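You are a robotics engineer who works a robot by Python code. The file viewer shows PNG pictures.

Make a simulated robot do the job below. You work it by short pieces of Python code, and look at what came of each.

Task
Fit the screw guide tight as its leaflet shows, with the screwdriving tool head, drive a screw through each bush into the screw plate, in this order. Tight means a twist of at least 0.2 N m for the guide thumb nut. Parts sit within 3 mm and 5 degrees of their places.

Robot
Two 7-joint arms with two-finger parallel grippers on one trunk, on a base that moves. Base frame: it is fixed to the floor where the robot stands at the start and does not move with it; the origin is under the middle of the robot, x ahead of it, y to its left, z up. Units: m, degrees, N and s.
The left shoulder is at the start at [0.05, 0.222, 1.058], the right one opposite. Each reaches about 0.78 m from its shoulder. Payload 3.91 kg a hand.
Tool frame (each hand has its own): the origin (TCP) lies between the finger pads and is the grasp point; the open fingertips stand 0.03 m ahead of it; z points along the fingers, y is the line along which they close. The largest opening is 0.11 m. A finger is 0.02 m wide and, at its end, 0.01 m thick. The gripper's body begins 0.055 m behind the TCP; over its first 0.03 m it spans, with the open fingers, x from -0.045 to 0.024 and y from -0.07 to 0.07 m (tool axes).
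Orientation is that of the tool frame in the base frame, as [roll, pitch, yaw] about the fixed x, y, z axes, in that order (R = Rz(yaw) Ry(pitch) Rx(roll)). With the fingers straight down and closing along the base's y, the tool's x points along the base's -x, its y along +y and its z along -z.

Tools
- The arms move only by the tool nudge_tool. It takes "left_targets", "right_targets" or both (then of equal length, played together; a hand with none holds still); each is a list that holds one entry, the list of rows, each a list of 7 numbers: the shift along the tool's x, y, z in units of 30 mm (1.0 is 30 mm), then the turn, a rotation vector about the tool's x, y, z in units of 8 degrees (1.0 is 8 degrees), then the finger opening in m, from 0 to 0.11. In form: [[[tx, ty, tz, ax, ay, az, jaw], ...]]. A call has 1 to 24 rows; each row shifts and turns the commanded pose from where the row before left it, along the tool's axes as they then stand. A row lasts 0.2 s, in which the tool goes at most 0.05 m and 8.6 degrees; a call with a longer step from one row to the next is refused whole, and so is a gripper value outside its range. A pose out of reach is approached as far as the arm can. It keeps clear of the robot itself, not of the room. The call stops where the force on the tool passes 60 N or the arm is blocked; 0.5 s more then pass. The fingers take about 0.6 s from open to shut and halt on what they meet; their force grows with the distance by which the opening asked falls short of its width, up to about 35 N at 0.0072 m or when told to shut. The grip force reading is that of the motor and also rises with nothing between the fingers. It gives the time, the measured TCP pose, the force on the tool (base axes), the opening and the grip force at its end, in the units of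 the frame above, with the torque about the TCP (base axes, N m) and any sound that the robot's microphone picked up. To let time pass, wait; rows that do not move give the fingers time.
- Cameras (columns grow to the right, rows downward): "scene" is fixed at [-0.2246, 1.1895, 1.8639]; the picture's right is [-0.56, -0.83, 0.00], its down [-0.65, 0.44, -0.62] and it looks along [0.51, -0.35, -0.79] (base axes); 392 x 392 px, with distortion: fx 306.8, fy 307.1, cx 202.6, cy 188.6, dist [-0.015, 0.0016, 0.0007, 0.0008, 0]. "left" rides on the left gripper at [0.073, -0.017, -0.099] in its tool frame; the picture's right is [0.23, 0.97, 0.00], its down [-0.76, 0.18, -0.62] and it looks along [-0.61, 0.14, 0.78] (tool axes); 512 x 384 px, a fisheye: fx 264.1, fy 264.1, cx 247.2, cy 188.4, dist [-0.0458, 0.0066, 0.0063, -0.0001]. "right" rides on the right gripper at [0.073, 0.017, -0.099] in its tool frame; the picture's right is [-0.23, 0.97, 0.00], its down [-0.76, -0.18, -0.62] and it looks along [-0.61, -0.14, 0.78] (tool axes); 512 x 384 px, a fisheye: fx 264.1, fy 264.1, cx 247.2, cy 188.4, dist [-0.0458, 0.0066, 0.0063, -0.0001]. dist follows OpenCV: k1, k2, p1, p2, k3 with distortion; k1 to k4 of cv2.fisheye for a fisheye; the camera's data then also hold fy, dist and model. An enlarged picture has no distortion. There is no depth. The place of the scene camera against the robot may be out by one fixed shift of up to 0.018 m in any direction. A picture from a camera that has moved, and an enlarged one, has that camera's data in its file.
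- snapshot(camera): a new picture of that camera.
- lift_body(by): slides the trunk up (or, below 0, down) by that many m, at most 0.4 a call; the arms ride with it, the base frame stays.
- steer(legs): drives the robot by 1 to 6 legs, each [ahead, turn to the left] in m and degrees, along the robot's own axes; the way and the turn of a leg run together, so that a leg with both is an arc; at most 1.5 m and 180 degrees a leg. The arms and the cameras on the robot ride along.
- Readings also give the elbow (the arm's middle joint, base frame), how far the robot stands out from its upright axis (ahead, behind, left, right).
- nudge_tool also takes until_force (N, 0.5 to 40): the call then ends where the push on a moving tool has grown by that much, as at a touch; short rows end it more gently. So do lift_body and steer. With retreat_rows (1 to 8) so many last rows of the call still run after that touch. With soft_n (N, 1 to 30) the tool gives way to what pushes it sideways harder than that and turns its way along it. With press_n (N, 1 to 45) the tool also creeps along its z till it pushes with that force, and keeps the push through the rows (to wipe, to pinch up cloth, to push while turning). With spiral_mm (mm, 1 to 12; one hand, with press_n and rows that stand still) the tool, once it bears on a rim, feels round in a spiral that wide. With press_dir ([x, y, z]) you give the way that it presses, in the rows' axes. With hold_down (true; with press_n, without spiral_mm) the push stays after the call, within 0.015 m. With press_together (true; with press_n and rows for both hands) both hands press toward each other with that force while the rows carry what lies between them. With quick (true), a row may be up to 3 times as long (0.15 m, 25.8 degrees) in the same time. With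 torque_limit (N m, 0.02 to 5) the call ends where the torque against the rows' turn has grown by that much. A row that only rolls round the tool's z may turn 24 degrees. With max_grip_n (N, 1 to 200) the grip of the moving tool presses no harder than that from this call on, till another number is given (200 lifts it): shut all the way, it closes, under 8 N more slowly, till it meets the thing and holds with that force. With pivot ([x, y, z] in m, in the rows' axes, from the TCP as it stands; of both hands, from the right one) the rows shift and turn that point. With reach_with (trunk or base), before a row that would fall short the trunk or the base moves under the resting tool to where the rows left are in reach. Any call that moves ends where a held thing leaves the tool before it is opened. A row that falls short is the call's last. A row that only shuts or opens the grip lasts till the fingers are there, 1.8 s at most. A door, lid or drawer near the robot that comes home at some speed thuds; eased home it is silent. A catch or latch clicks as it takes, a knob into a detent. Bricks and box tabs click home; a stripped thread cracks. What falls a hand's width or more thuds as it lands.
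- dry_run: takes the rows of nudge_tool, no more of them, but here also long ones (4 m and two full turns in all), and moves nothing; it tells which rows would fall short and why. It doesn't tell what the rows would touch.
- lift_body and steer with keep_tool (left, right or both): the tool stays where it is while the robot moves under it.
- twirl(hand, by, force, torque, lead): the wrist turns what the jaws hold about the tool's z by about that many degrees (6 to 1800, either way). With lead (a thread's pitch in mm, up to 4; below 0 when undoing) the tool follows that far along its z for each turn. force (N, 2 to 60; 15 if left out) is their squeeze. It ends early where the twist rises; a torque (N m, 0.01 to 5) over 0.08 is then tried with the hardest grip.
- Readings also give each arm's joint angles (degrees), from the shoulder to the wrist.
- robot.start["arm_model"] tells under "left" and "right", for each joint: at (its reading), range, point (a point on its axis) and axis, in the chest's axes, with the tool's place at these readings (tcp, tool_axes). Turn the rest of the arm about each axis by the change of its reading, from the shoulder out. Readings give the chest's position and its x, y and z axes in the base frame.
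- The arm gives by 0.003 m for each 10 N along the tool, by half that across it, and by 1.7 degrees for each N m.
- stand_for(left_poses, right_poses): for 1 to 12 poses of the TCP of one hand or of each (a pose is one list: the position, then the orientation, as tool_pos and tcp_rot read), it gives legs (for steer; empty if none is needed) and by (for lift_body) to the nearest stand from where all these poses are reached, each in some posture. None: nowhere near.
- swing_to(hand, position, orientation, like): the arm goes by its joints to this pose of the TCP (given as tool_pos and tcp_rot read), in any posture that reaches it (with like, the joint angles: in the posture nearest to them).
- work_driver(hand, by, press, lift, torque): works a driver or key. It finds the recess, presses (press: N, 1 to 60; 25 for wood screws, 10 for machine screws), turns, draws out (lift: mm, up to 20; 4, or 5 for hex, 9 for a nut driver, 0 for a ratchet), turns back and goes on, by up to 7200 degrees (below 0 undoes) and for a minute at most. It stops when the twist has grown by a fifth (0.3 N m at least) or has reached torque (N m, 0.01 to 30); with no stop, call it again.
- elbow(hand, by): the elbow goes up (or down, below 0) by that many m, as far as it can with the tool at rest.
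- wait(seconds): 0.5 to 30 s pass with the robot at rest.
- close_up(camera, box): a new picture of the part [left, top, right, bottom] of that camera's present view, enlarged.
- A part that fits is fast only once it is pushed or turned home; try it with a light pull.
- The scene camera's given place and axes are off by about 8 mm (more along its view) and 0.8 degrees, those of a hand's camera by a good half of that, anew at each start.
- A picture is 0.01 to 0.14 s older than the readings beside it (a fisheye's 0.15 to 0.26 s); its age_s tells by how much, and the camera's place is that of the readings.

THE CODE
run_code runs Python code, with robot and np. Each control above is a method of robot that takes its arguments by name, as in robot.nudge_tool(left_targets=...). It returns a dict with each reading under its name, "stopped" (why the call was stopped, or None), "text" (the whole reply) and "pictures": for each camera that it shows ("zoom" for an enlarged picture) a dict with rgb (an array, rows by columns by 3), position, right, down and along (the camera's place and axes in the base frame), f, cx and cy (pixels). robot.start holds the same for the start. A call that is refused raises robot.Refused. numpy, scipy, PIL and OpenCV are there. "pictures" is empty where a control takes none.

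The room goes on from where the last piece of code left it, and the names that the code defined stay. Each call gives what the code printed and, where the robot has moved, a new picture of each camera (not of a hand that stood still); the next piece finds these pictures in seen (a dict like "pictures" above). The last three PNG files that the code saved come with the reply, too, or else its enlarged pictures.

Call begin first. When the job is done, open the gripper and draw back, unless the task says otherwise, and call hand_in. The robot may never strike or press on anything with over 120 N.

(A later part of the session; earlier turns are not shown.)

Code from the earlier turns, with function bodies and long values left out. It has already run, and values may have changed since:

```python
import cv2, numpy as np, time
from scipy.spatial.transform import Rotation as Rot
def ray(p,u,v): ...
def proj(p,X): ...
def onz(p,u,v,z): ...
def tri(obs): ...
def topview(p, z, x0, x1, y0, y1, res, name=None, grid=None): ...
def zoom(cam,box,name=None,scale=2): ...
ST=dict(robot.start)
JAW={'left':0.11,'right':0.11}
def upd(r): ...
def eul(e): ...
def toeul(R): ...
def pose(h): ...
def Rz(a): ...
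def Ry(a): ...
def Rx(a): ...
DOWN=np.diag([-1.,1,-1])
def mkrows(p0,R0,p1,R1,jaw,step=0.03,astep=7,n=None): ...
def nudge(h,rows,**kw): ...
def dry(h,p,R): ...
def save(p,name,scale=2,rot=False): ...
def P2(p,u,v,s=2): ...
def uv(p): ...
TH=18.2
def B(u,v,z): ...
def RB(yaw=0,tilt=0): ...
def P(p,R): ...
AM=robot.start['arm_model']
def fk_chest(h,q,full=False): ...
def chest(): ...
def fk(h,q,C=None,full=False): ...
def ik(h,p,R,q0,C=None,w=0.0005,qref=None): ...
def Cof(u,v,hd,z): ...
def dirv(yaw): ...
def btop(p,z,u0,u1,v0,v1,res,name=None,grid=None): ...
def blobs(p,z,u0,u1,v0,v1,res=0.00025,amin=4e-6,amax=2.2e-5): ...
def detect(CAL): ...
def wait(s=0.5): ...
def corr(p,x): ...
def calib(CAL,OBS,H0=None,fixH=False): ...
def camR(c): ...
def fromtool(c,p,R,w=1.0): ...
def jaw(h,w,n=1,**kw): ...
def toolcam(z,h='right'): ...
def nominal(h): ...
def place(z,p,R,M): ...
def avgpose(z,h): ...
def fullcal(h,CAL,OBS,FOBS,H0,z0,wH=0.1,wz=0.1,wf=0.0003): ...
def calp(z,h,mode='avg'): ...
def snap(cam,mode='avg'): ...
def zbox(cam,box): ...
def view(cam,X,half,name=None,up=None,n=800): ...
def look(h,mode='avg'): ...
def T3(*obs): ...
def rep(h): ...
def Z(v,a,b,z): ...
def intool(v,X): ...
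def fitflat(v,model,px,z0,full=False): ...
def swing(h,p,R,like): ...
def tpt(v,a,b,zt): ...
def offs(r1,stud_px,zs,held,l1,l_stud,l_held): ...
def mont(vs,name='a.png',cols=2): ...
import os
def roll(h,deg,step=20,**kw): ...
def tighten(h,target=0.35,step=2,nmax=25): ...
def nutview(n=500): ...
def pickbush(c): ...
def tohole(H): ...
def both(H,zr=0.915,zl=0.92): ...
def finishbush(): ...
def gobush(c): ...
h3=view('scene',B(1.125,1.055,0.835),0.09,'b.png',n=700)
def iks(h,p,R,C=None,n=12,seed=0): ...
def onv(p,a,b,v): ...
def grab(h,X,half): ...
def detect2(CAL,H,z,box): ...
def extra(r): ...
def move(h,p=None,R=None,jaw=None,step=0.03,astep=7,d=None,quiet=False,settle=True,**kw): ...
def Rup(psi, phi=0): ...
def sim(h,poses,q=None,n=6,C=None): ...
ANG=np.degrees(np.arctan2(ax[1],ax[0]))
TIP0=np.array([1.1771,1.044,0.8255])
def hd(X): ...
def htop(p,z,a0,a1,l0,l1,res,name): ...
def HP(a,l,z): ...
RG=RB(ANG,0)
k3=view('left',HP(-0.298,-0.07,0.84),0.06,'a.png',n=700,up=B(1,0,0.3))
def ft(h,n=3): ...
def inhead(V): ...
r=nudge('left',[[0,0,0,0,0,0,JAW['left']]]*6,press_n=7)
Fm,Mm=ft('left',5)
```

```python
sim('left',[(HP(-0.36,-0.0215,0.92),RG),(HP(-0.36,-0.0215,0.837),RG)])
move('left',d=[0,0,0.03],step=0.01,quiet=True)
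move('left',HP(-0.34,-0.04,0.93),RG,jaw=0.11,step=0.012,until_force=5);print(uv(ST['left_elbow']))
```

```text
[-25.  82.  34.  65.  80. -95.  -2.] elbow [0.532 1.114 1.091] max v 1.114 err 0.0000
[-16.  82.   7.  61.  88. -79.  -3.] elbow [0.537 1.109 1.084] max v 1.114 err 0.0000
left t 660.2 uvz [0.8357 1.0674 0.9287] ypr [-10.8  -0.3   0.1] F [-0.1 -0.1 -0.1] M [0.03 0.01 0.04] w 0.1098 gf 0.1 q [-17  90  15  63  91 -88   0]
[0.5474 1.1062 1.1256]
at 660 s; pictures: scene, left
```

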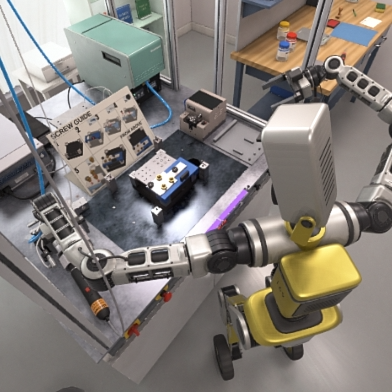

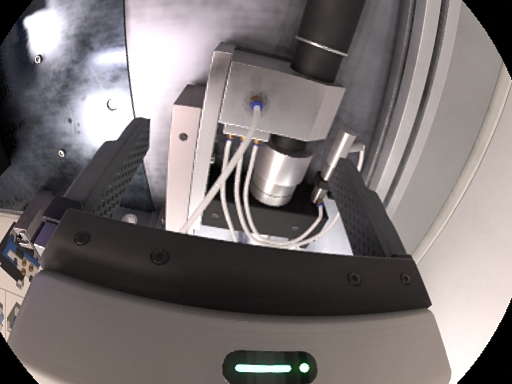

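```python
r=upd(robot.steer(legs=[[0,-15]],keep_tool='left'));print(r['stopped'],extra(r),uv([*ST['robot x, y, heading'][:2],0]),ST['robot x, y, heading'][2]-TH)
wait();rep('left');print(uv(ST['left_elbow']))
q=sim('left',[(HP(-0.36,-0.0215,0.92),RG),(HP(-0.36,-0.0215,0.837),RG)])
```

```text
None [] [0.1709 0.7372 0.    ] -53.0
left t 665.5 uvz [0.8345 1.0684 0.9281] ypr [-10.7  -0.3  -0.1] F [-0.  -0.  -0.1] M [ 0.   -0.03  0.  ] w 0.1098 gf 0.1 q [ -29   63   74   66   49 -113  -14]
[0.5663 1.0366 1.0171]
[ -34.   60.   78.   67.   49. -112.  -16.] elbow [0.55  1.05  1.014] max v 1.050 err 0.0000
[ -31.   55.   68.   63.   49. -101.  -17.] elbow [0.537 1.043 0.986] max v 1.049 err 0.0000
at 666 s; pictures: scene, right
```

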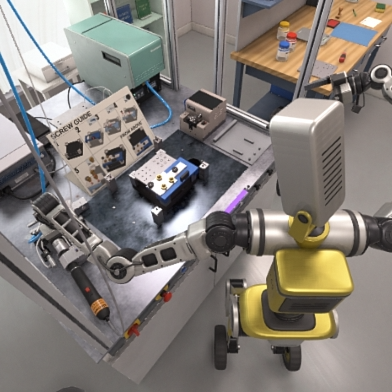

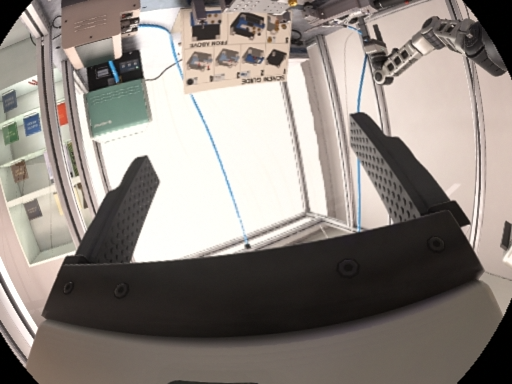

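```python
r=upd(robot.elbow(hand='left',by=0.05));print(extra(r),uv(ST['left_elbow']))
move('left',HP(-0.358,-0.0215,0.90),RG,step=0.01,until_force=5);print(uv(ST['left_elbow']))
snap('left','tool');k3=view('left',HP(-0.355,-0.0215,0.845),0.085,'a.png',n=900,up=B(1,0,0.3))
```

```text
[] [0.5503 1.0706 1.07  ]
left t 669.3 uvz [0.8225 1.0914 0.9005] ypr [-10.6   0.2   0.2] F [ 0.1 -0.  -0. ] M [-0.01 -0.01 -0.03] w 0.1098 gf 0.0 q [ -53   62   77   65   66 -101  -11]
[0.5365 1.0729 1.0431]
at 669 s; pictures: scene, left, a.png
```

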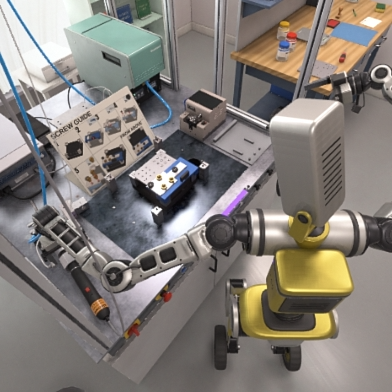

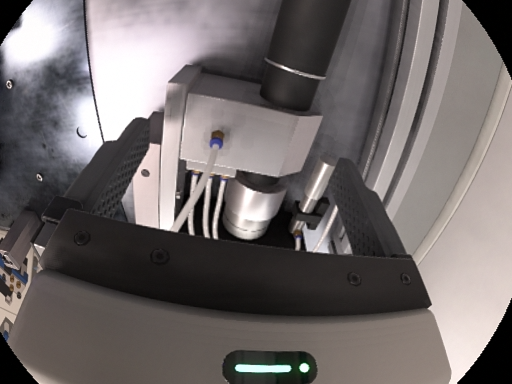

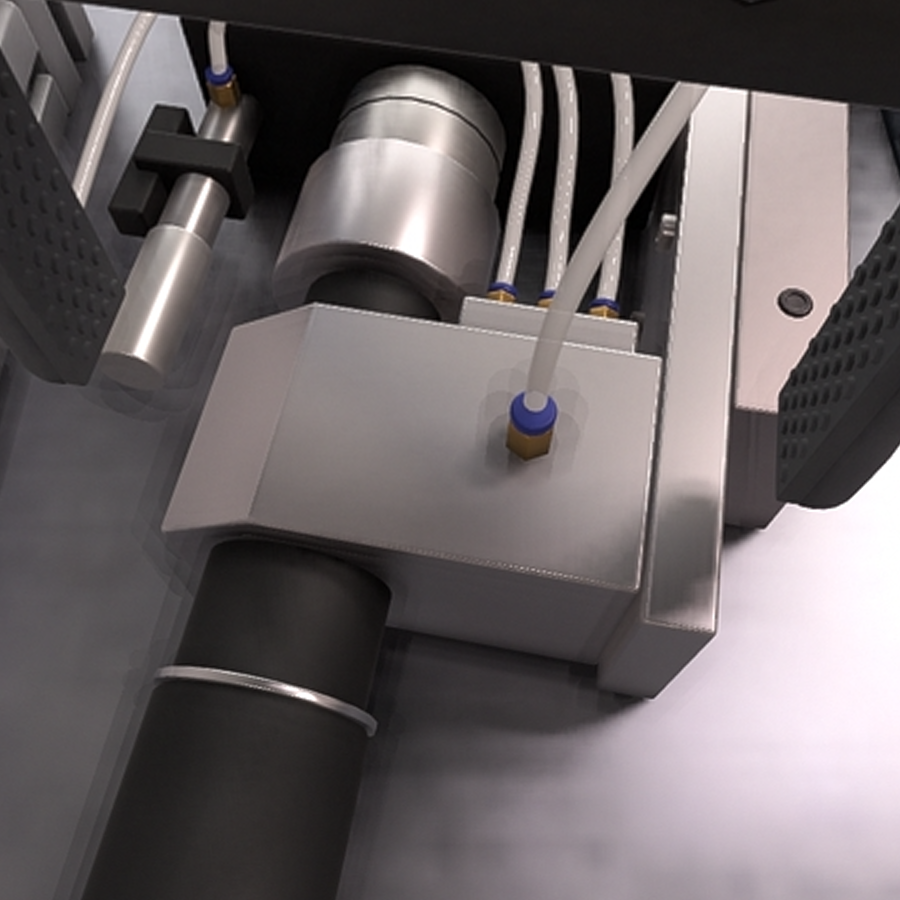

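```python
t=hd(uv(k3['tool'][0]));print('tcp',t)
pl=[hd(Z(k3,162,528,0.836)),hd(Z(k3,231,326,0.836))];pr=hd(Z(k3,716,631,0.850));br=hd(Z(k3,737,407,0.85));cy=hd(Z(k3,128,372,0.825));print(pl,pr,br,cy)
lc=((pl[0][1]+pl[1][1])/2+pr[1])/2
d=Rz(ANG)@np.array([min(br[0],cy[0])-0.0135-t[0],lc-t[1],0]);print(d)
move('left',d=d,quiet=True)
r=move('left',d=[0,0,-0.063],step=0.004,until_force=4);print(uv(ST['left_elbow']))
snap('left','tool');k3=view('left',HP(-0.355,-0.0215,0.835),0.085,'a.png',n=900,up=B(1,0,0.3))
```

```text
tcp [-0.3572 -0.0193  0.075 ]
[array([-0.3773,  0.0303,  0.0105]), array([-0.3301,  0.0309,  0.0105])] [-0.3824 -0.0717  0.0245] [-0.3387 -0.0732  0.0245] [-0.3394  0.0544 -0.0005]
[ 0.004  -0.0021  0.    ]
left t 674.6 uvz [0.8271 1.09   0.8388] ypr [-10.6   0.2   0.1] F [ 0.4 -0.4 -0. ] M [-0.    0.03  0.02] w 0.1098 gf 0.1 q [-47  61  64  61  66 -92 -12]
[0.5378 1.0672 1.0269]
at 675 s; pictures: scene, left, a.png
```

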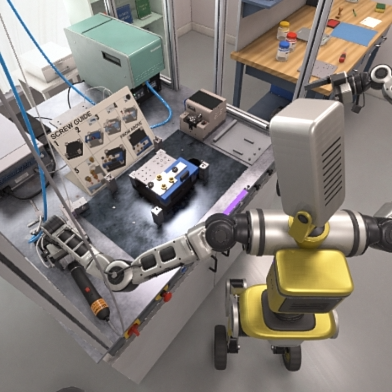

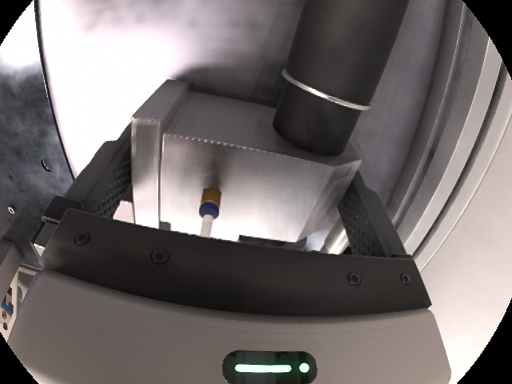

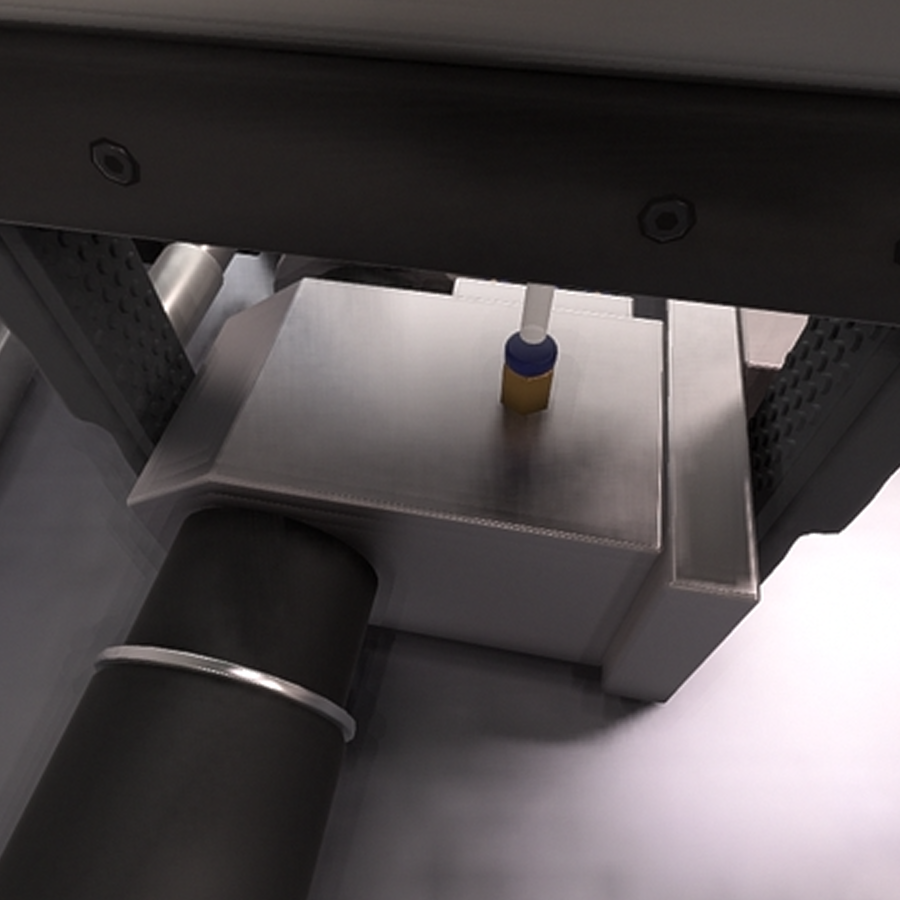

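```python
move('left',d=[0,0,-0.003],step=0.002,until_force=3,quiet=True)
move('left',d=Rz(ANG)@np.array([0.002,0,0]),step=0.001,until_force=2)
jaw('left',0.08,max_grip_n=200);wait();rep('left')
def weigh(h='left',n=2):
    Fm,Mm=ft(h,n);print('z %.4f'%pose(h)[0][2],'F',inhead(Fm).round(1),'M',inhead(Mm).round(2),'w',ST[h+'_grip_width'],'ypr',Rot.from_matrix(Rz(-TH)@pose(h)[1]@DOWN.T).as_euler('ZYX',degrees=True).round(1));return Fm,Mm
weigh()
for i in range(5):
    nudge('left',[[0,0,-0.002/0.03,0,0,0,JAW['left']]]);weigh()
snap('left','tool');k4=view('left',pose('left')[0]+[0,0,0.0],0.085,'a.png',n=700,up=B(1,0,0.3))
snap('scene');s1=view('scene',HP(-0.3,-0.03,0.83),0.33,'b.png',n=800)
```

```text
NOTE ["stopped in row 2 (left hand): the force on the tool changed by as much as was asked; the commanded pose now lies on the row's line, as far along as the tool got"] F [0.5 0.5 0. ] pos [0.8277 1.0885 0.8344]
left t 678.1 uvz [0.8277 1.0885 0.8344] ypr [-10.6   0.1   0.1] F [ 0.  -0.  -0.1] M [-0.01 -0.02 -0.02] w 0.1098 gf 0.1 q [-46  61  63  61  66 -91 -12]
left t 679.1 uvz [0.8284 1.0887 0.835 ] ypr [-10.6   0.1   0.2] F [0.1 2.  0.4] M [ 0.07 -0.03  0.02] w 0.1019 gf 35.2 q [-46  61  63  61  66 -91 -12]
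z 0.8350 F [-0.4  2.7  0.3] M [0.04 0.   0.  ] w 0.102 ypr [-10.6   0.1   0.2]
z 0.8350 F [ 1.   3.8 -3.2] M [ 0.04 -0.06 -0.05] w 0.102 ypr [-10.6   0.1   0.2]
z 0.8350 F [ 2.   3.4 -7.2] M [ 0.1  -0.07 -0.06] w 0.1019 ypr [-10.6   0.1   0.2]
z 0.8351 F [  4.2   1.  -11.6] M [ 0.09 -0.11 -0.04] w 0.1019 ypr [-10.7   0.1   0.2]
z 0.8352 F [  5.2   0.3 -14.4] M [ 0.05 -0.11 -0.06] w 0.1019 ypr [-10.7   0.1   0.1]
z 0.8357 F [  4.4   0.8 -19.8] M [-0.   -0.14 -0.11] w 0.1019 ypr [-10.6   0.3   0. ]
at 687 s; pictures: scene, left, a.png, b.png
```

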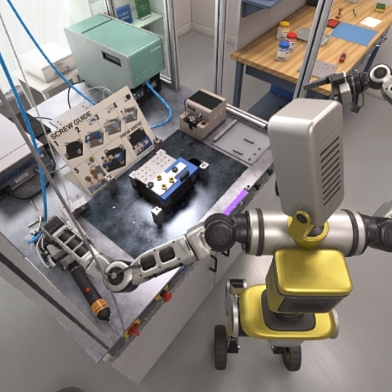

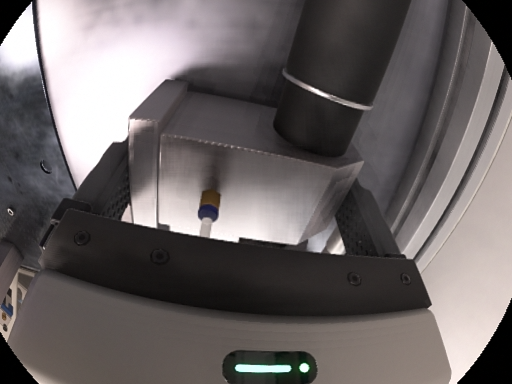

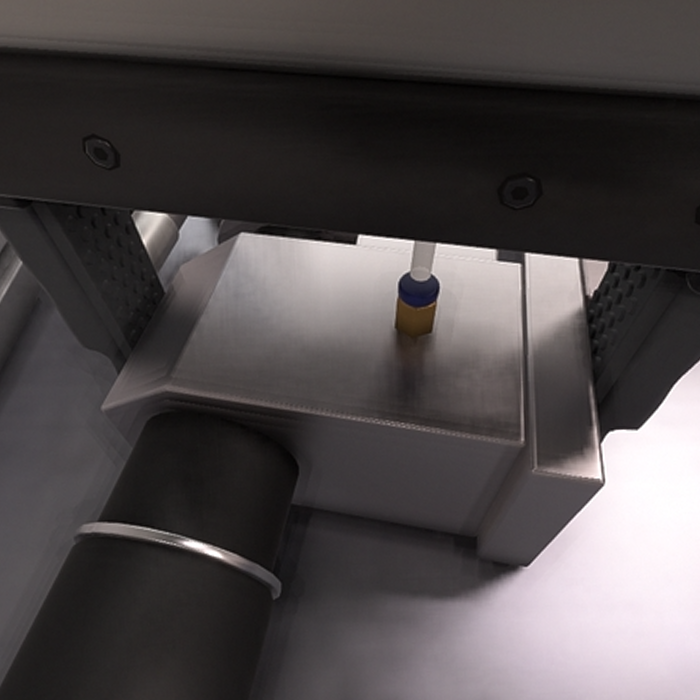

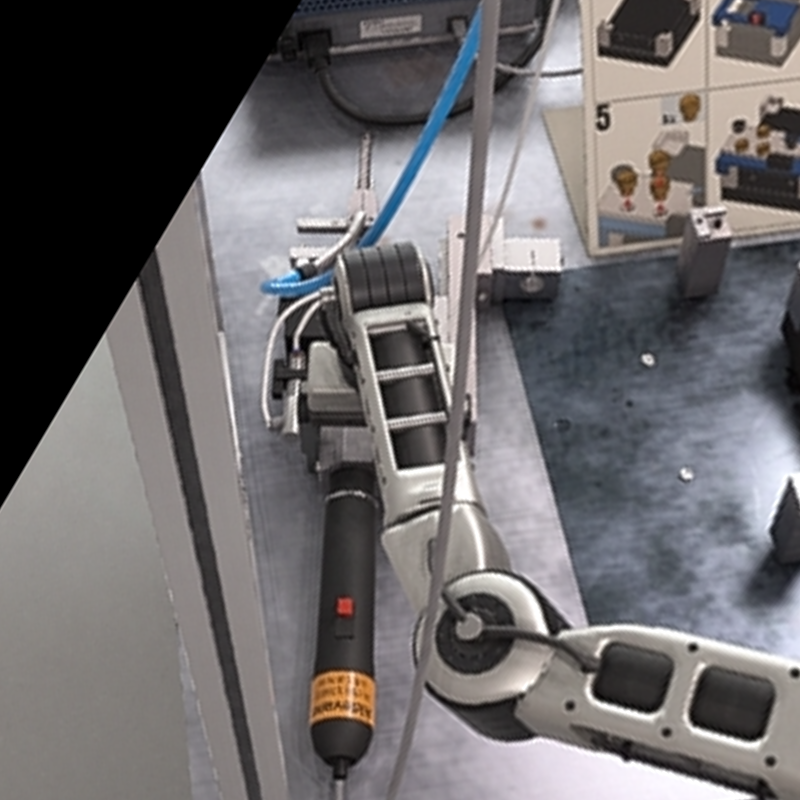

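```python
for i in range(5):
    nudge('left',[[0,0,-0.002/0.03,0,0,0,JAW['left']]]);weigh()
snap('left','tool');k5=view('left',pose('left')[0]+[0,0,0.0],0.085,None,n=700,up=B(1,0,0.3))
mont([k4,k5])
```

```text
z 0.8364 F [  0.   -0.4 -24.8] M [-0.09  0.   -0.12] w 0.1019 ypr [-10.7   0.6  -0.2]
z 0.8399 F [ -2.4  -0.  -26.6] M [-0.14  0.12 -0.13] w 0.1018 ypr [-10.8   0.6  -0.2]
z 0.8401 F [ -2.6  -0.2 -27.2] M [-0.16  0.13 -0.16] w 0.1018 ypr [-10.8   0.6  -0.2]
z 0.8416 F [ -1.7  -0.1 -27.1] M [-0.14  0.07 -0.1 ] w 0.1018 ypr [-10.7   0.5  -0.2]
z 0.8455 F [ -0.7  -0.2 -27.3] M [-0.13  0.08  0.  ] w 0.1017 ypr [-10.6   0.5  -0.2]
at 696 s; pictures: scene, left, a.png
```

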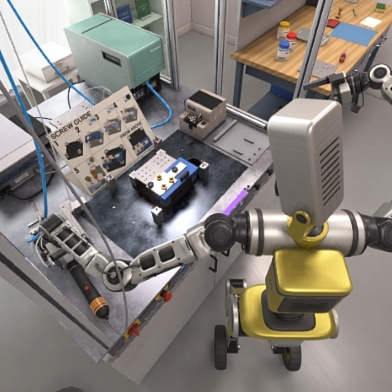

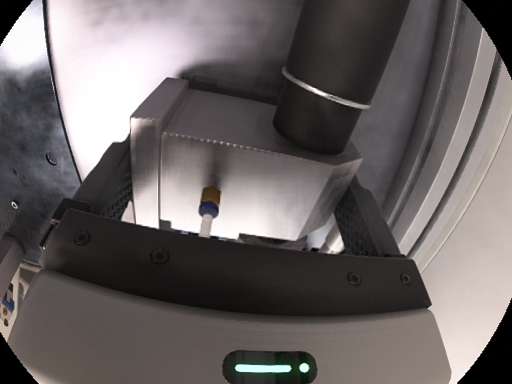

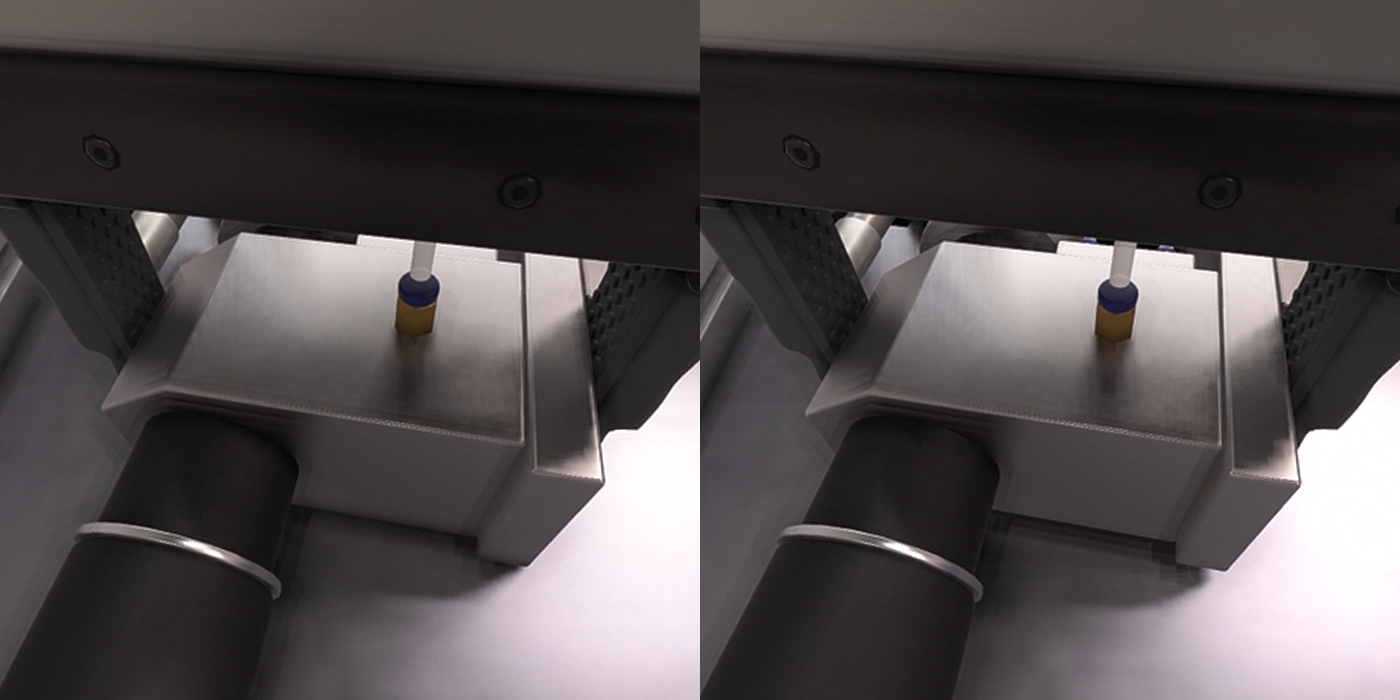

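```python
snap('scene');h5=view('scene',B(1.125,1.055,0.835),0.09,None,n=700)
s2=view('scene',HP(-0.3,-0.03,0.83),0.33,None,n=800)
a=h3['rgb'].copy();a[...,0]=h5['rgb'][...,0]
b=s1['rgb'].copy();b[...,0]=s2['rgb'][...,0]
mont([h3,h5,a,cv2.resize(b,(700,700))])
weigh()
```

```text
z 0.8455 F [ -0.7   0.1 -27.4] M [-0.13  0.07 -0.  ] w 0.1017 ypr [-10.6   0.5  -0.2]
at 697 s; pictures: scene, a.png
```

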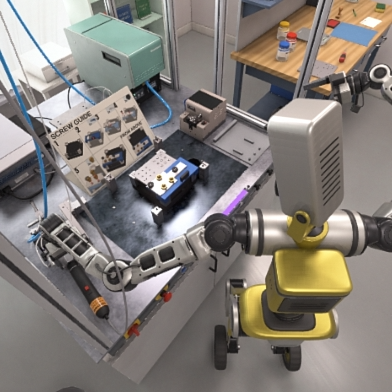

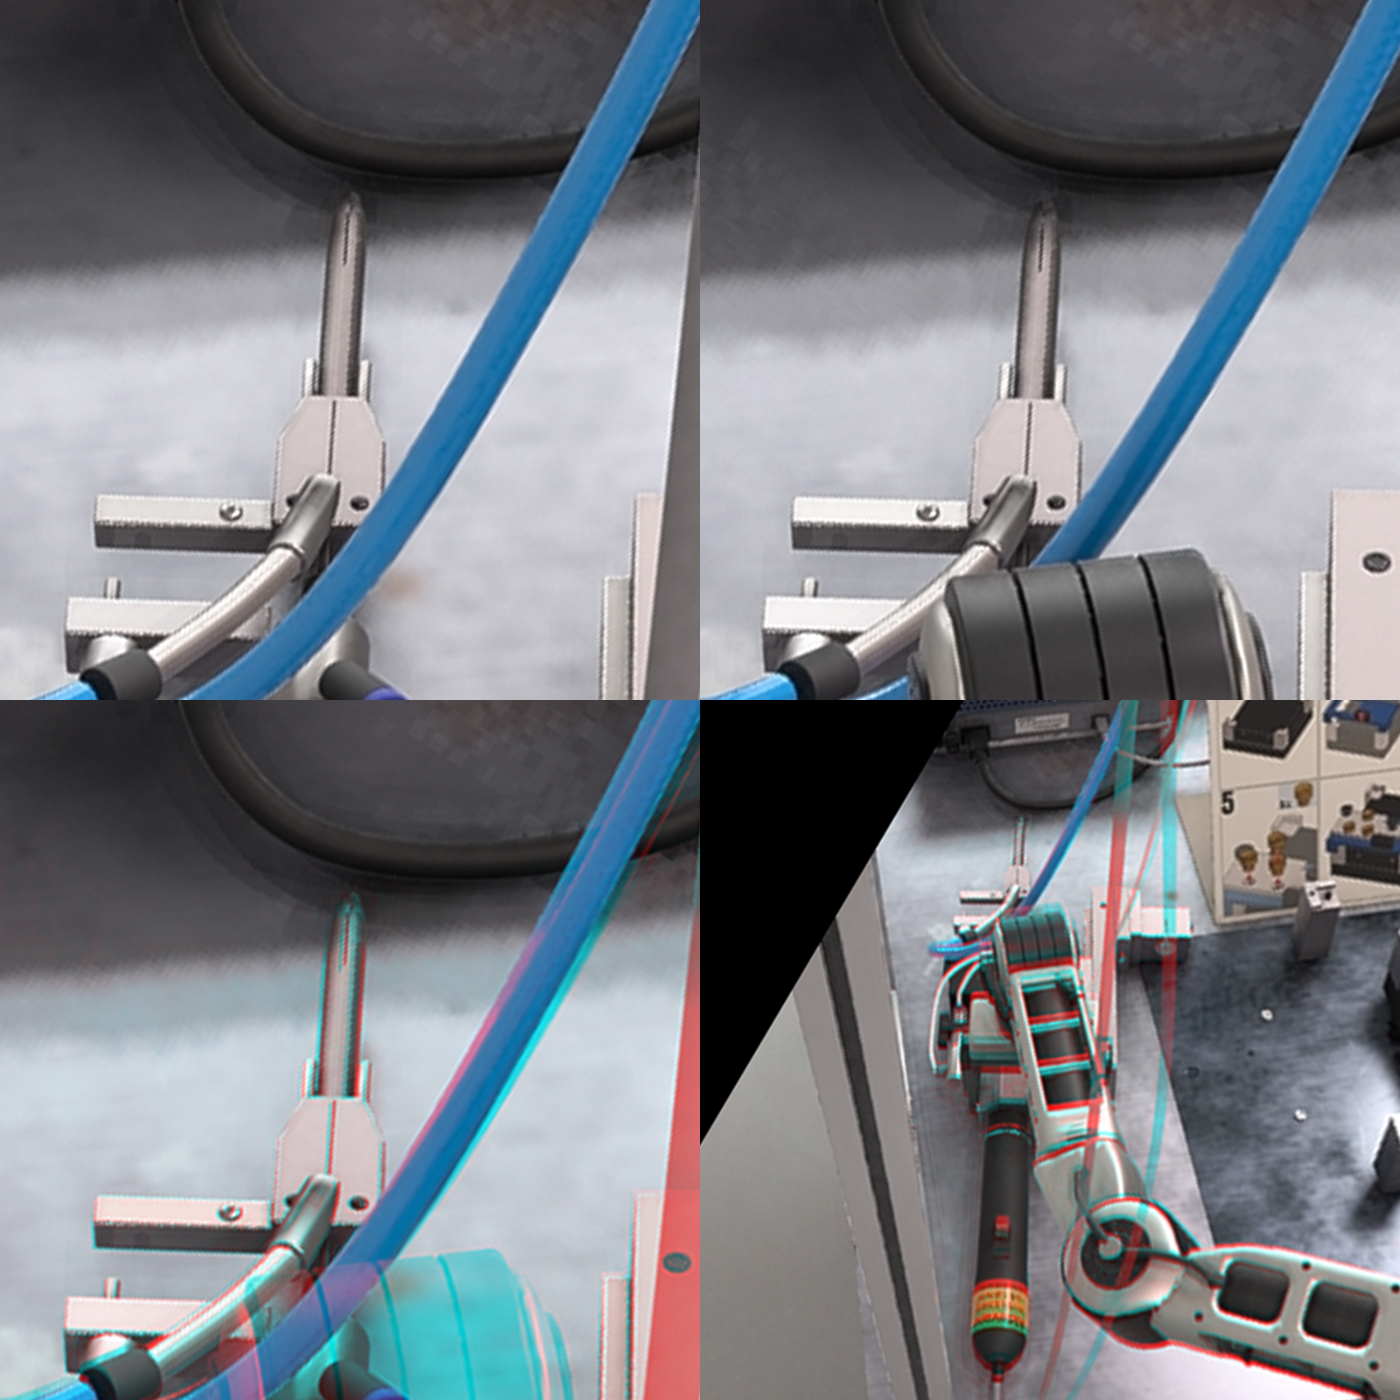

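```python
def tv(h='left',X=(0,0,0.0),half=0.085,n=700):
    snap(h,'tool');p,R=pose(h);return view(h,p+R@np.array(X),half,None,n=n,up=-R[:,2]-0.3*R[:,0])
t0=tv()
for i in range(4):
    nudge('left',[[0,0,0,0,-1.0/8,0,JAW['left']]]);weigh(n=1)
t1=tv()
for i in range(2): weigh(n=4)
t2=tv()
a=t0['rgb'].copy();a[...,0]=t1['rgb'][...,0];b=t1['rgb'].copy();b[...,0]=t2['rgb'][...,0]
mont([a,b])
```

```text
z 0.8444 F [ -0.4  -0.4 -27.2] M [-0.13  0.06 -0.08] w 0.1017 ypr [-10.7  -0.5  -0.5]
z 0.8443 F [ -1.9   0.2 -27.3] M [-0.13  0.11 -0.03] w 0.1017 ypr [-10.9  -1.4  -0.2]
z 0.8436 F [ -2.3  -0.1 -27. ] M [-0.08  0.15 -0.02] w 0.1016 ypr [-10.8  -2.3  -0.4]
z 0.8447 F [ -1.1  -0.8 -27.5] M [-0.08  0.24 -0.18] w 0.1016 ypr [-10.7  -3.3  -0.2]
z 0.8448 F [ -1.7  -0.5 -27.4] M [-0.1   0.21 -0.19] w 0.1016 ypr [-10.6  -3.4  -0.2]
z 0.8448 F [ -1.6  -0.7 -27.2] M [-0.11  0.2  -0.18] w 0.1016 ypr [-10.6  -3.4  -0.2]
at 706 s; pictures: scene, left, a.png
```

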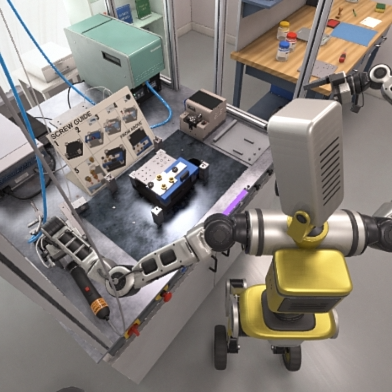

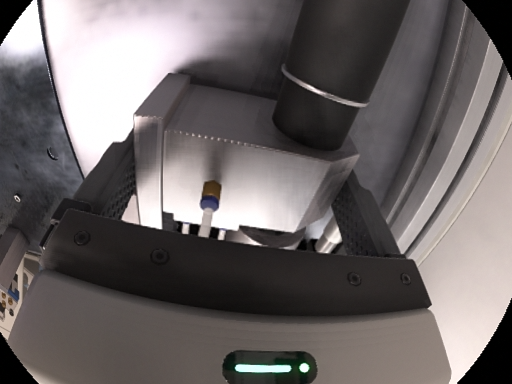

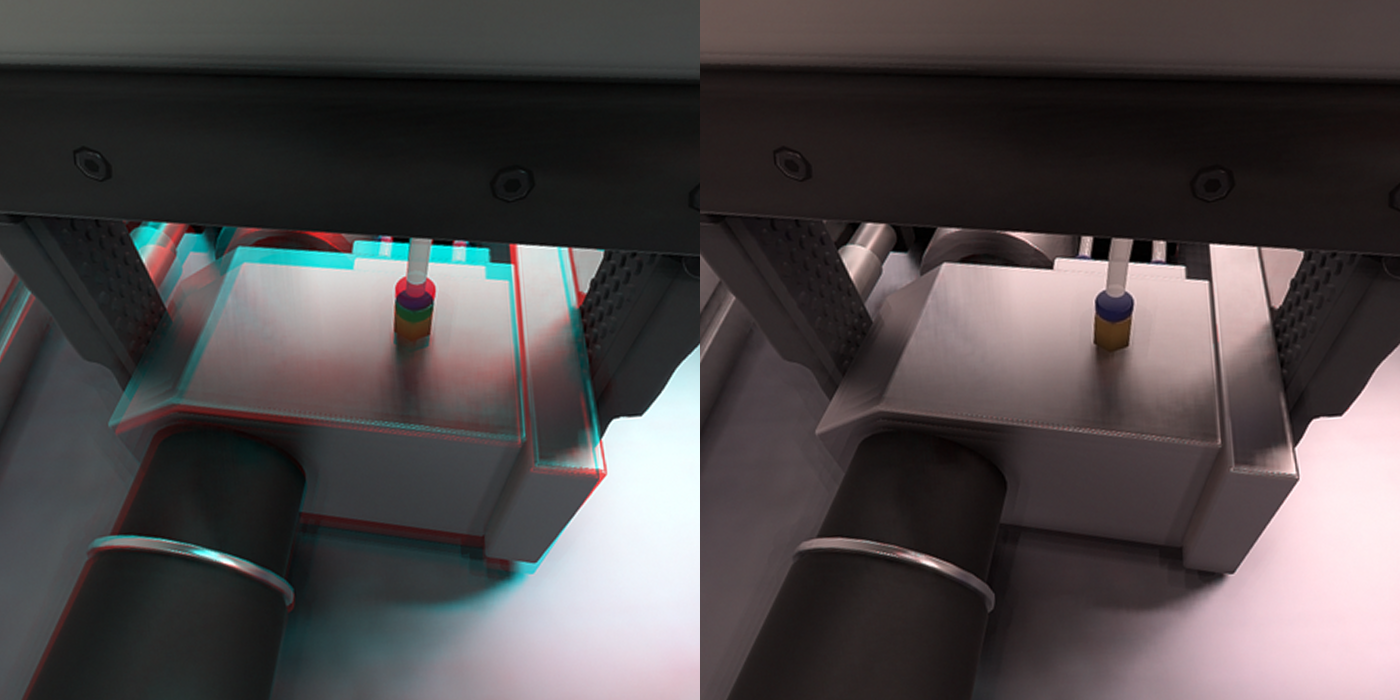

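```python
for i in range(3):
    nudge('left',[[0,0,0.002/0.03,0,0,0,JAW['left']]]);weigh(n=1)
for i in range(12):
    Fm,Mm=weigh(n=1)
    if Fm[2]>-4: break
    nudge('left',[[0,0,0.002/0.03,0,0,0,JAW['left']]])
jaw('left',0.11);wait();weigh(n=1)
move('left',d=[0,0,0.07],step=0.007,until_force=6)
snap('left');k6=view('left',HP(-0.33,-0.03,0.845),0.10,'a.png',n=800,up=B(1,0,0.3))
```

```text
z 0.8440 F [ -1.8  -0.5 -25.4] M [ 0.1   0.04 -0.17] w 0.1016 ypr [-10.7  -3.7  -0. ]
z 0.8439 F [ -1.1  -0.7 -21. ] M [ 0.06  0.04 -0.24] w 0.1016 ypr [-10.7  -3.8   0.1]
z 0.8439 F [ -2.   -3.2 -16.7] M [ 0.1   0.14 -0.17] w 0.1016 ypr [-10.7  -3.8   0.1]
z 0.8439 F [ -1.5  -3.5 -17.4] M [ 0.15  0.11 -0.18] w 0.1016 ypr [-10.7  -3.8   0.1]
z 0.8439 F [  1.5  -0.5 -11.3] M [ 0.08  0.12 -0.23] w 0.1016 ypr [-10.7  -3.8   0.1]
z 0.8439 F [ 1.7  2.6 -3.5] M [-0.05  0.18 -0.25] w 0.1016 ypr [-10.7  -3.8   0.1]
z 0.8441 F [-0.2 -0.4  0.5] M [0.01 0.04 0.02] w 0.1102 ypr [-10.8  -3.8   0.1]
NOTE ["stopped in row 2 (left hand): the force on the tool changed by as much as was asked; the commanded pose now lies on the row's line, as far along as the tool got"] F [-1.   0.8  0.4] pos [0.828  1.0889 0.8468]
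left t 714.5 uvz [0.8284 1.0872 0.8469] ypr [-10.9  -3.7   0. ] F [-1.2  0.4  0.2] M [ 0.03  0.04 -0.11] w 0.1102 gf 0.0 q [-47  58  68  65  65 -91 -11]
at 714 s; pictures: scene, left, a.png
```

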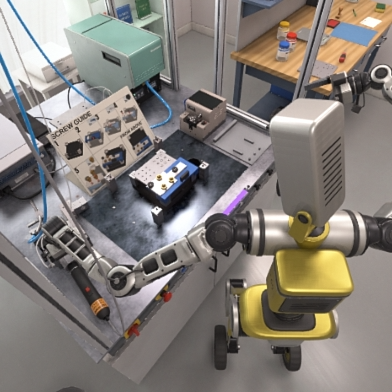

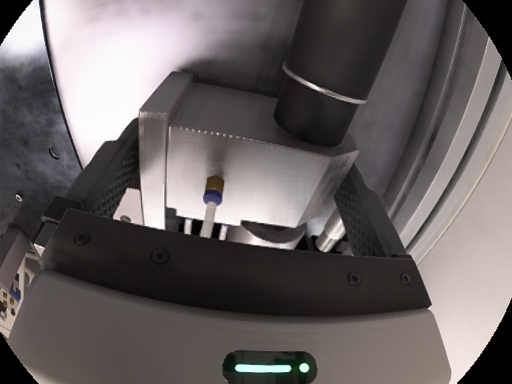

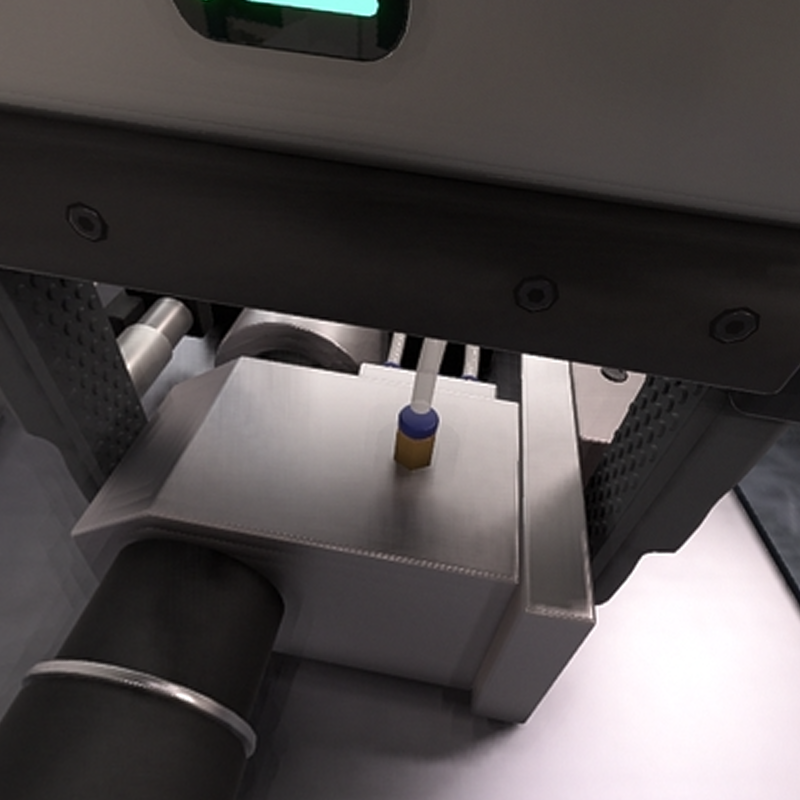

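```python
move('left',d=Rz(ANG)@np.array([-0.005,0,0]),step=0.002,quiet=True)
move('left',d=[0,0,0.07],step=0.007,until_force=6)
move('left',HP(-0.33,-0.04,0.96),RG,step=0.012);print(uv(ST['left_elbow']))
snap('left');k6=view('left',HP(-0.27,-0.04,0.845),0.16,None,n=800,up=B(1,0,0.3))
htop(k6['z'],0.8505,-0.42,-0.08,-0.19,0.10,0.0003,'a.png')
```

```text
left t 719.6 uvz [0.8226 1.0895 0.9173] ypr [-10.8  -3.8   0.1] F [-0.   0.1 -0. ] M [-0.   -0.01 -0.03] w 0.1102 gf 0.1 q [ -51   60   80   70   64 -102  -10]
left t 721.5 uvz [0.8449 1.0643 0.9603] ypr [-10.3  -0.2  -0.1] F [0.3 0.2 0. ] M [0.   0.   0.02] w 0.1102 gf 0.0 q [ -51   70   81   62   64 -108   -8]
[0.5681 1.0553 1.0675]
at 721 s; pictures: scene, left, a.png
```

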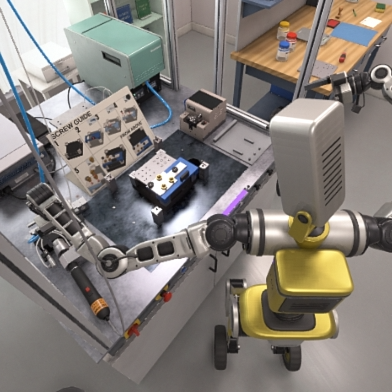

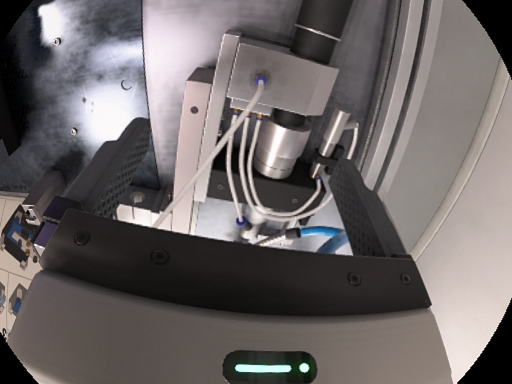

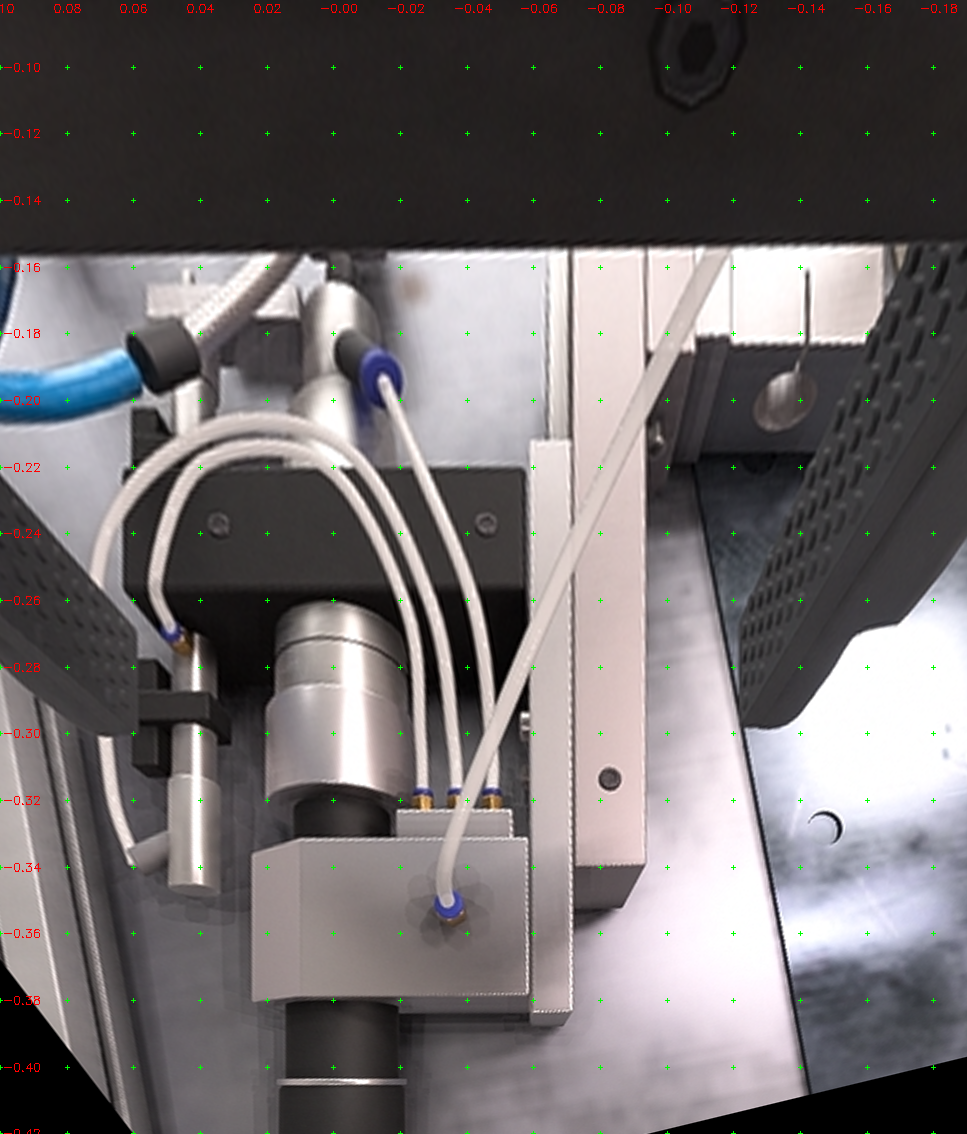

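```python
def rod(a,t):
    K=np.array([[0,-a[2],a[1]],[a[2],0,-a[0]],[-a[1],a[0],0]]);return np.eye(3)+np.sin(t)*K+(1-np.cos(t))*K@K
KM={}
for h in('left','right'):
    m=AM[h];ax=np.array(m['axis'],float);ax/=np.linalg.norm(ax,axis=1)[:,None]
    Ks=np.array([[[0,-a[2],a[1]],[a[2],0,-a[0]],[-a[1],a[0],0]] for a in ax])
    KM[h]=dict(ax=ax,pt=np.array(m['point']),at=np.array(m['at']),K=Ks,K2=Ks@Ks,tcp=np.array(m['tcp']),Rt=np.array(m['tool_axes']).T,lo=np.array(m['range'])[:,0],hi=np.array(m['range'])[:,1])
I3=np.eye(3)
def fkj(h,q,C):
    m=KM[h];t=np.radians(q-m['at']);Rs=I3+np.sin(t)[:,None,None]*m['K']+(1-np.cos(t))[:,None,None]*m['K2']
    R=C[1];p=C[0];P=np.empty((7,3));A=np.empty((7,3))
    for i in range(7):
        c=m['pt'][i];P[i]=R@c+p;A[i]=R@m['ax'][i];R=R@Rs[i];p=P[i]-R@c
    x=R@m['tcp']+p
    J=np.vstack([np.cross(A,x-P).T,A.T])
    return x,R@m['Rt'],P,J
def logR(R):
    v=np.array([R[2,1]-R[1,2],R[0,2]-R[2,0],R[1,0]-R[0,1]])/2;s=np.linalg.norm(v);c=(np.trace(R)-1)/2
    return v if s<1e-9 else v/s*np.arctan2(s,c)
def dik(h,q,p,R,C,it=12,mg=2,gain=0.0):
    m=KM[h];q=np.array(q,float);W=np.array([1,1,1,.3,.3,.3])
    for k in range(it):
        x,Rx_,P,J=fkj(h,q,C);e=np.r_[p-x,logR(R@Rx_.T)]*W
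        if np.abs(e).max()<2e-4 and k>0: break
        J=J*W[:,None];act=np.ones(7)
        for _ in range(2):
            Ja=J*act;Jp=Ja.T@np.linalg.inv(Ja@Ja.T+1e-4*np.eye(6));dq=Jp@e
            if gain and k==0:
                s=(q-(m['lo']+m['hi'])/2)/((m['hi']-m['lo'])/2);g=-gain*s**5;dq=dq+(np.eye(7)-Jp@Ja)@(g*act)
            dq=np.degrees(dq);dq*=min(1,20/np.abs(dq).max()) if np.abs(dq).max()>0 else 1
            bad=((q+dq>m['hi']-mg)&(dq>0))|((q+dq<m['lo']+mg)&(dq<0))
            if not (bad&(act>0)).any(): break
            act[bad]=0
        q=np.clip(q+dq,m['lo']+mg,m['hi']-mg)
    x,Rx_,P,J=fkj(h,q,C)
    return q,np.linalg.norm(p-x)+0.2*np.linalg.norm(logR(R@Rx_.T)),P
t0=time.time();print(dik('left',ST['left_joint angles'],HP(-0.35,-0.02,0.84),RG,chest())[:2],time.time()-t0)
print(os.cpu_count())
```

```text
(array([-48.3301,  61.599 ,  64.105 ,  60.0424,  68.0457, -90.8751, -11.8671]), np.float64(2.5957735711127296e-05)) 0.0042400360107421875
2
at 721 s; pictures: none, as the robot has not moved
```

```python
def toolR(z,x):
    z=z/np.linalg.norm(z);x=x-z*(x@z);x/=np.linalg.norm(x);return np.stack([x,np.cross(z,x),z],1)
eA,eL,eU=np.eye(3)
def grips(ar=-0.46,rho=0,phi=0,dl=0.005,xr=-1,xl=-1):
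    gR=(np.array([-0.2105,-0.077,0.010]),toolR(-eU,xr*eA))
    c,s=np.cos(np.radians(rho)),np.sin(np.radians(rho))
    z=-(eU*c-eL*s)*np.cos(np.radians(phi))+eA*np.sin(np.radians(phi))
    gL=(np.array([ar,0,0])-z*dl,toolR(z,xl*eA));return {'left':gL,'right':gR}
COM=np.array([-0.30,-0.035,0])
def segd(p,a,b):
    d=b-a;t=np.clip(((p-a)@d)/(d@d),0,1);return np.linalg.norm(p-a-t[:,None]*d,axis=1)
def armsph(P,p,R):
    S=[(P[1]+(P[3]-P[1])*t,0.06) for t in(0.3,0.6)]+[(P[3],0.07)]+[(P[3]+(P[5]-P[3])*t,0.05) for t in(0.3,0.55,0.8)]+[(P[5],0.055),(p+R@[0,0,-0.125],0.048)]
    S+=[(p+R@[-0.01,y,-0.08],0.036) for y in(-0.045,0,0.045)]+[(p+R@[0.075,0,-0.11],0.036)]
    return np.array([s[0] for s in S]),np.array([s[1] for s in S])
HS=np.array([[a,0,0,0.023] for a in np.arange(-0.62,-0.38,0.04)]+[[-0.355,-0.02,0,0.045],[-0.29,-0.06,0,0.04],[-0.29,0.035,0,0.035],[-0.235,0.03,0.01,0.04],[-0.15,-0.1,0,0.035],[-0.165,-0.15,0,0.03],[-0.15,0.03,0,0.03],[-0.1,0,0,0.015],[-0.02,0,0,0.006]])
def clear(SL,SR,T,Rh,C):
    d=np.linalg.norm(SL[0][:,None]-SR[0][None],axis=2)-SL[1][:,None]-SR[1][None]
    H=HS[:,:3]@Rh.T+T
    dh=min((np.linalg.norm(S[0][:7,None]-H[None],axis=2)-S[1][:7,None]-HS[None,:,3]).min() for S in(SL,SR))
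    ax=lambda X:np.linalg.norm((X-C[0])[:,:2],axis=1)
    dt=min((ax(H)-HS[:,3]).min(),min((ax(S[0][2:])-S[1][2:]).min() for S in(SL,SR)))-0.14
    return d.min(),dh,dt
def upR(g): 
    U=np.array([np.cos(np.radians(g)),np.sin(np.radians(g)),0]);A=np.array([0,0,-1.]);return np.stack([A,np.cross(U,A),U],1)
def flippath(c0,psi,c1,gam,n=16,ey=1.0,ep=1.0,bulge=(0,0,0)):
    out=[]
    for s in np.linspace(0,1,n+1):
        Rh=Rz(psi+(gam-psi)*s**ey)@Ry(90*s**ep);c=c0+(c1-c0)*s+np.array(bulge)*4*s*(1-s)
        out.append((c-Rh@COM,Rh))
    return out
C0=(np.zeros(3),np.eye(3))
def starts(h,p,R,C,n=14,seed=1):
    rng=np.random.default_rng(seed);m=KM[h];out=[]
    for i in range(n):
        q,e,P=dik(h,m['lo']+(m['hi']-m['lo'])*(0.15+0.7*rng.random(7)),p,R,C,it=30,mg=8)
        if e<0.001 and not any(np.abs(q-o).max()<20 for o in out): out.append(q)
    return out
def track(h,q,path,g,C,gain=0.05):
    Q=[];S=[];E=0
    for T,Rh in path:
        p=T+Rh@g[0];R=Rh@g[1];q,e,P=dik(h,q,p,R,C,gain=gain);Q.append(q);S.append(armsph(P,p,R));E=max(E,e)
        if e>0.004: return None
    Q=np.array(Q);m=KM[h];mg=np.minimum(Q-m['lo'],m['hi']-Q);mg[:,3]=np.minimum(Q[:,3]-20,144-Q[:,3])
    return dict(Q=Q,S=S,mg=mg.min(),jump=np.abs(np.diff(Q,axis=0)).max())
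def lying(tipuv,psi,base,hd,cz):
    T=Rz(-hd)@(np.array([*tipuv,0.8255])-[*base,cz]);Rh=Rz(psi-hd);return T+Rh@COM,psi-hd
c0,ps=lying((0.97,1.10),0,(0.17,0.85),45,1.03);print(c0,ps)
t0=time.time()
for gam in(-150,-170):
    Rf=upR(gam);c1=np.array([0.60,-0.03,-0.27])+Rf@COM
    path=flippath(c0,ps,c1,gam)
    for h in('right','left'):
        for xs in(-1,1):
            g=grips(xr=xs,xl=xs)[h]
            for q in starts(h,path[0][0]+path[0][1]@g[0],path[0][1]@g[1],C0):
                t=track(h,q,path,g,C0)
                if t: print(gam,h,xs,'mg %.0f jump %.0f'%(t['mg'],t['jump']),t['Q'][0].round(0),t['Q'][-1].round(0))
print(time.time()-t0)
```

```text
[ 0.5056 -0.2015 -0.2045] -45
-150 right -1 mg 2 jump 20 [  72.   41.  -60.   73.   71. -103.   71.] [ 25. -15. -20. 108.   8. -47. 170.]
-150 right 1 mg 12 jump 20 [  76.   42.  -66.   73.   76. -100. -108.] [ 41.  12. -44. 108.  -2. -45.  36.]
-170 right 1 mg 26 jump 47 [ 104.   42. -114.   73.  104.  -79. -108.] [ 74.  13. -84.  97. -13. -73.  85.]
-170 right 1 mg 12 jump 20 [  76.   42.  -66.   73.   76. -100. -108.] [ 49.   3. -54.  97. -27. -63.  57.]
1.2908880710601807
at 721 s; pictures: none, as the robot has not moved
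```

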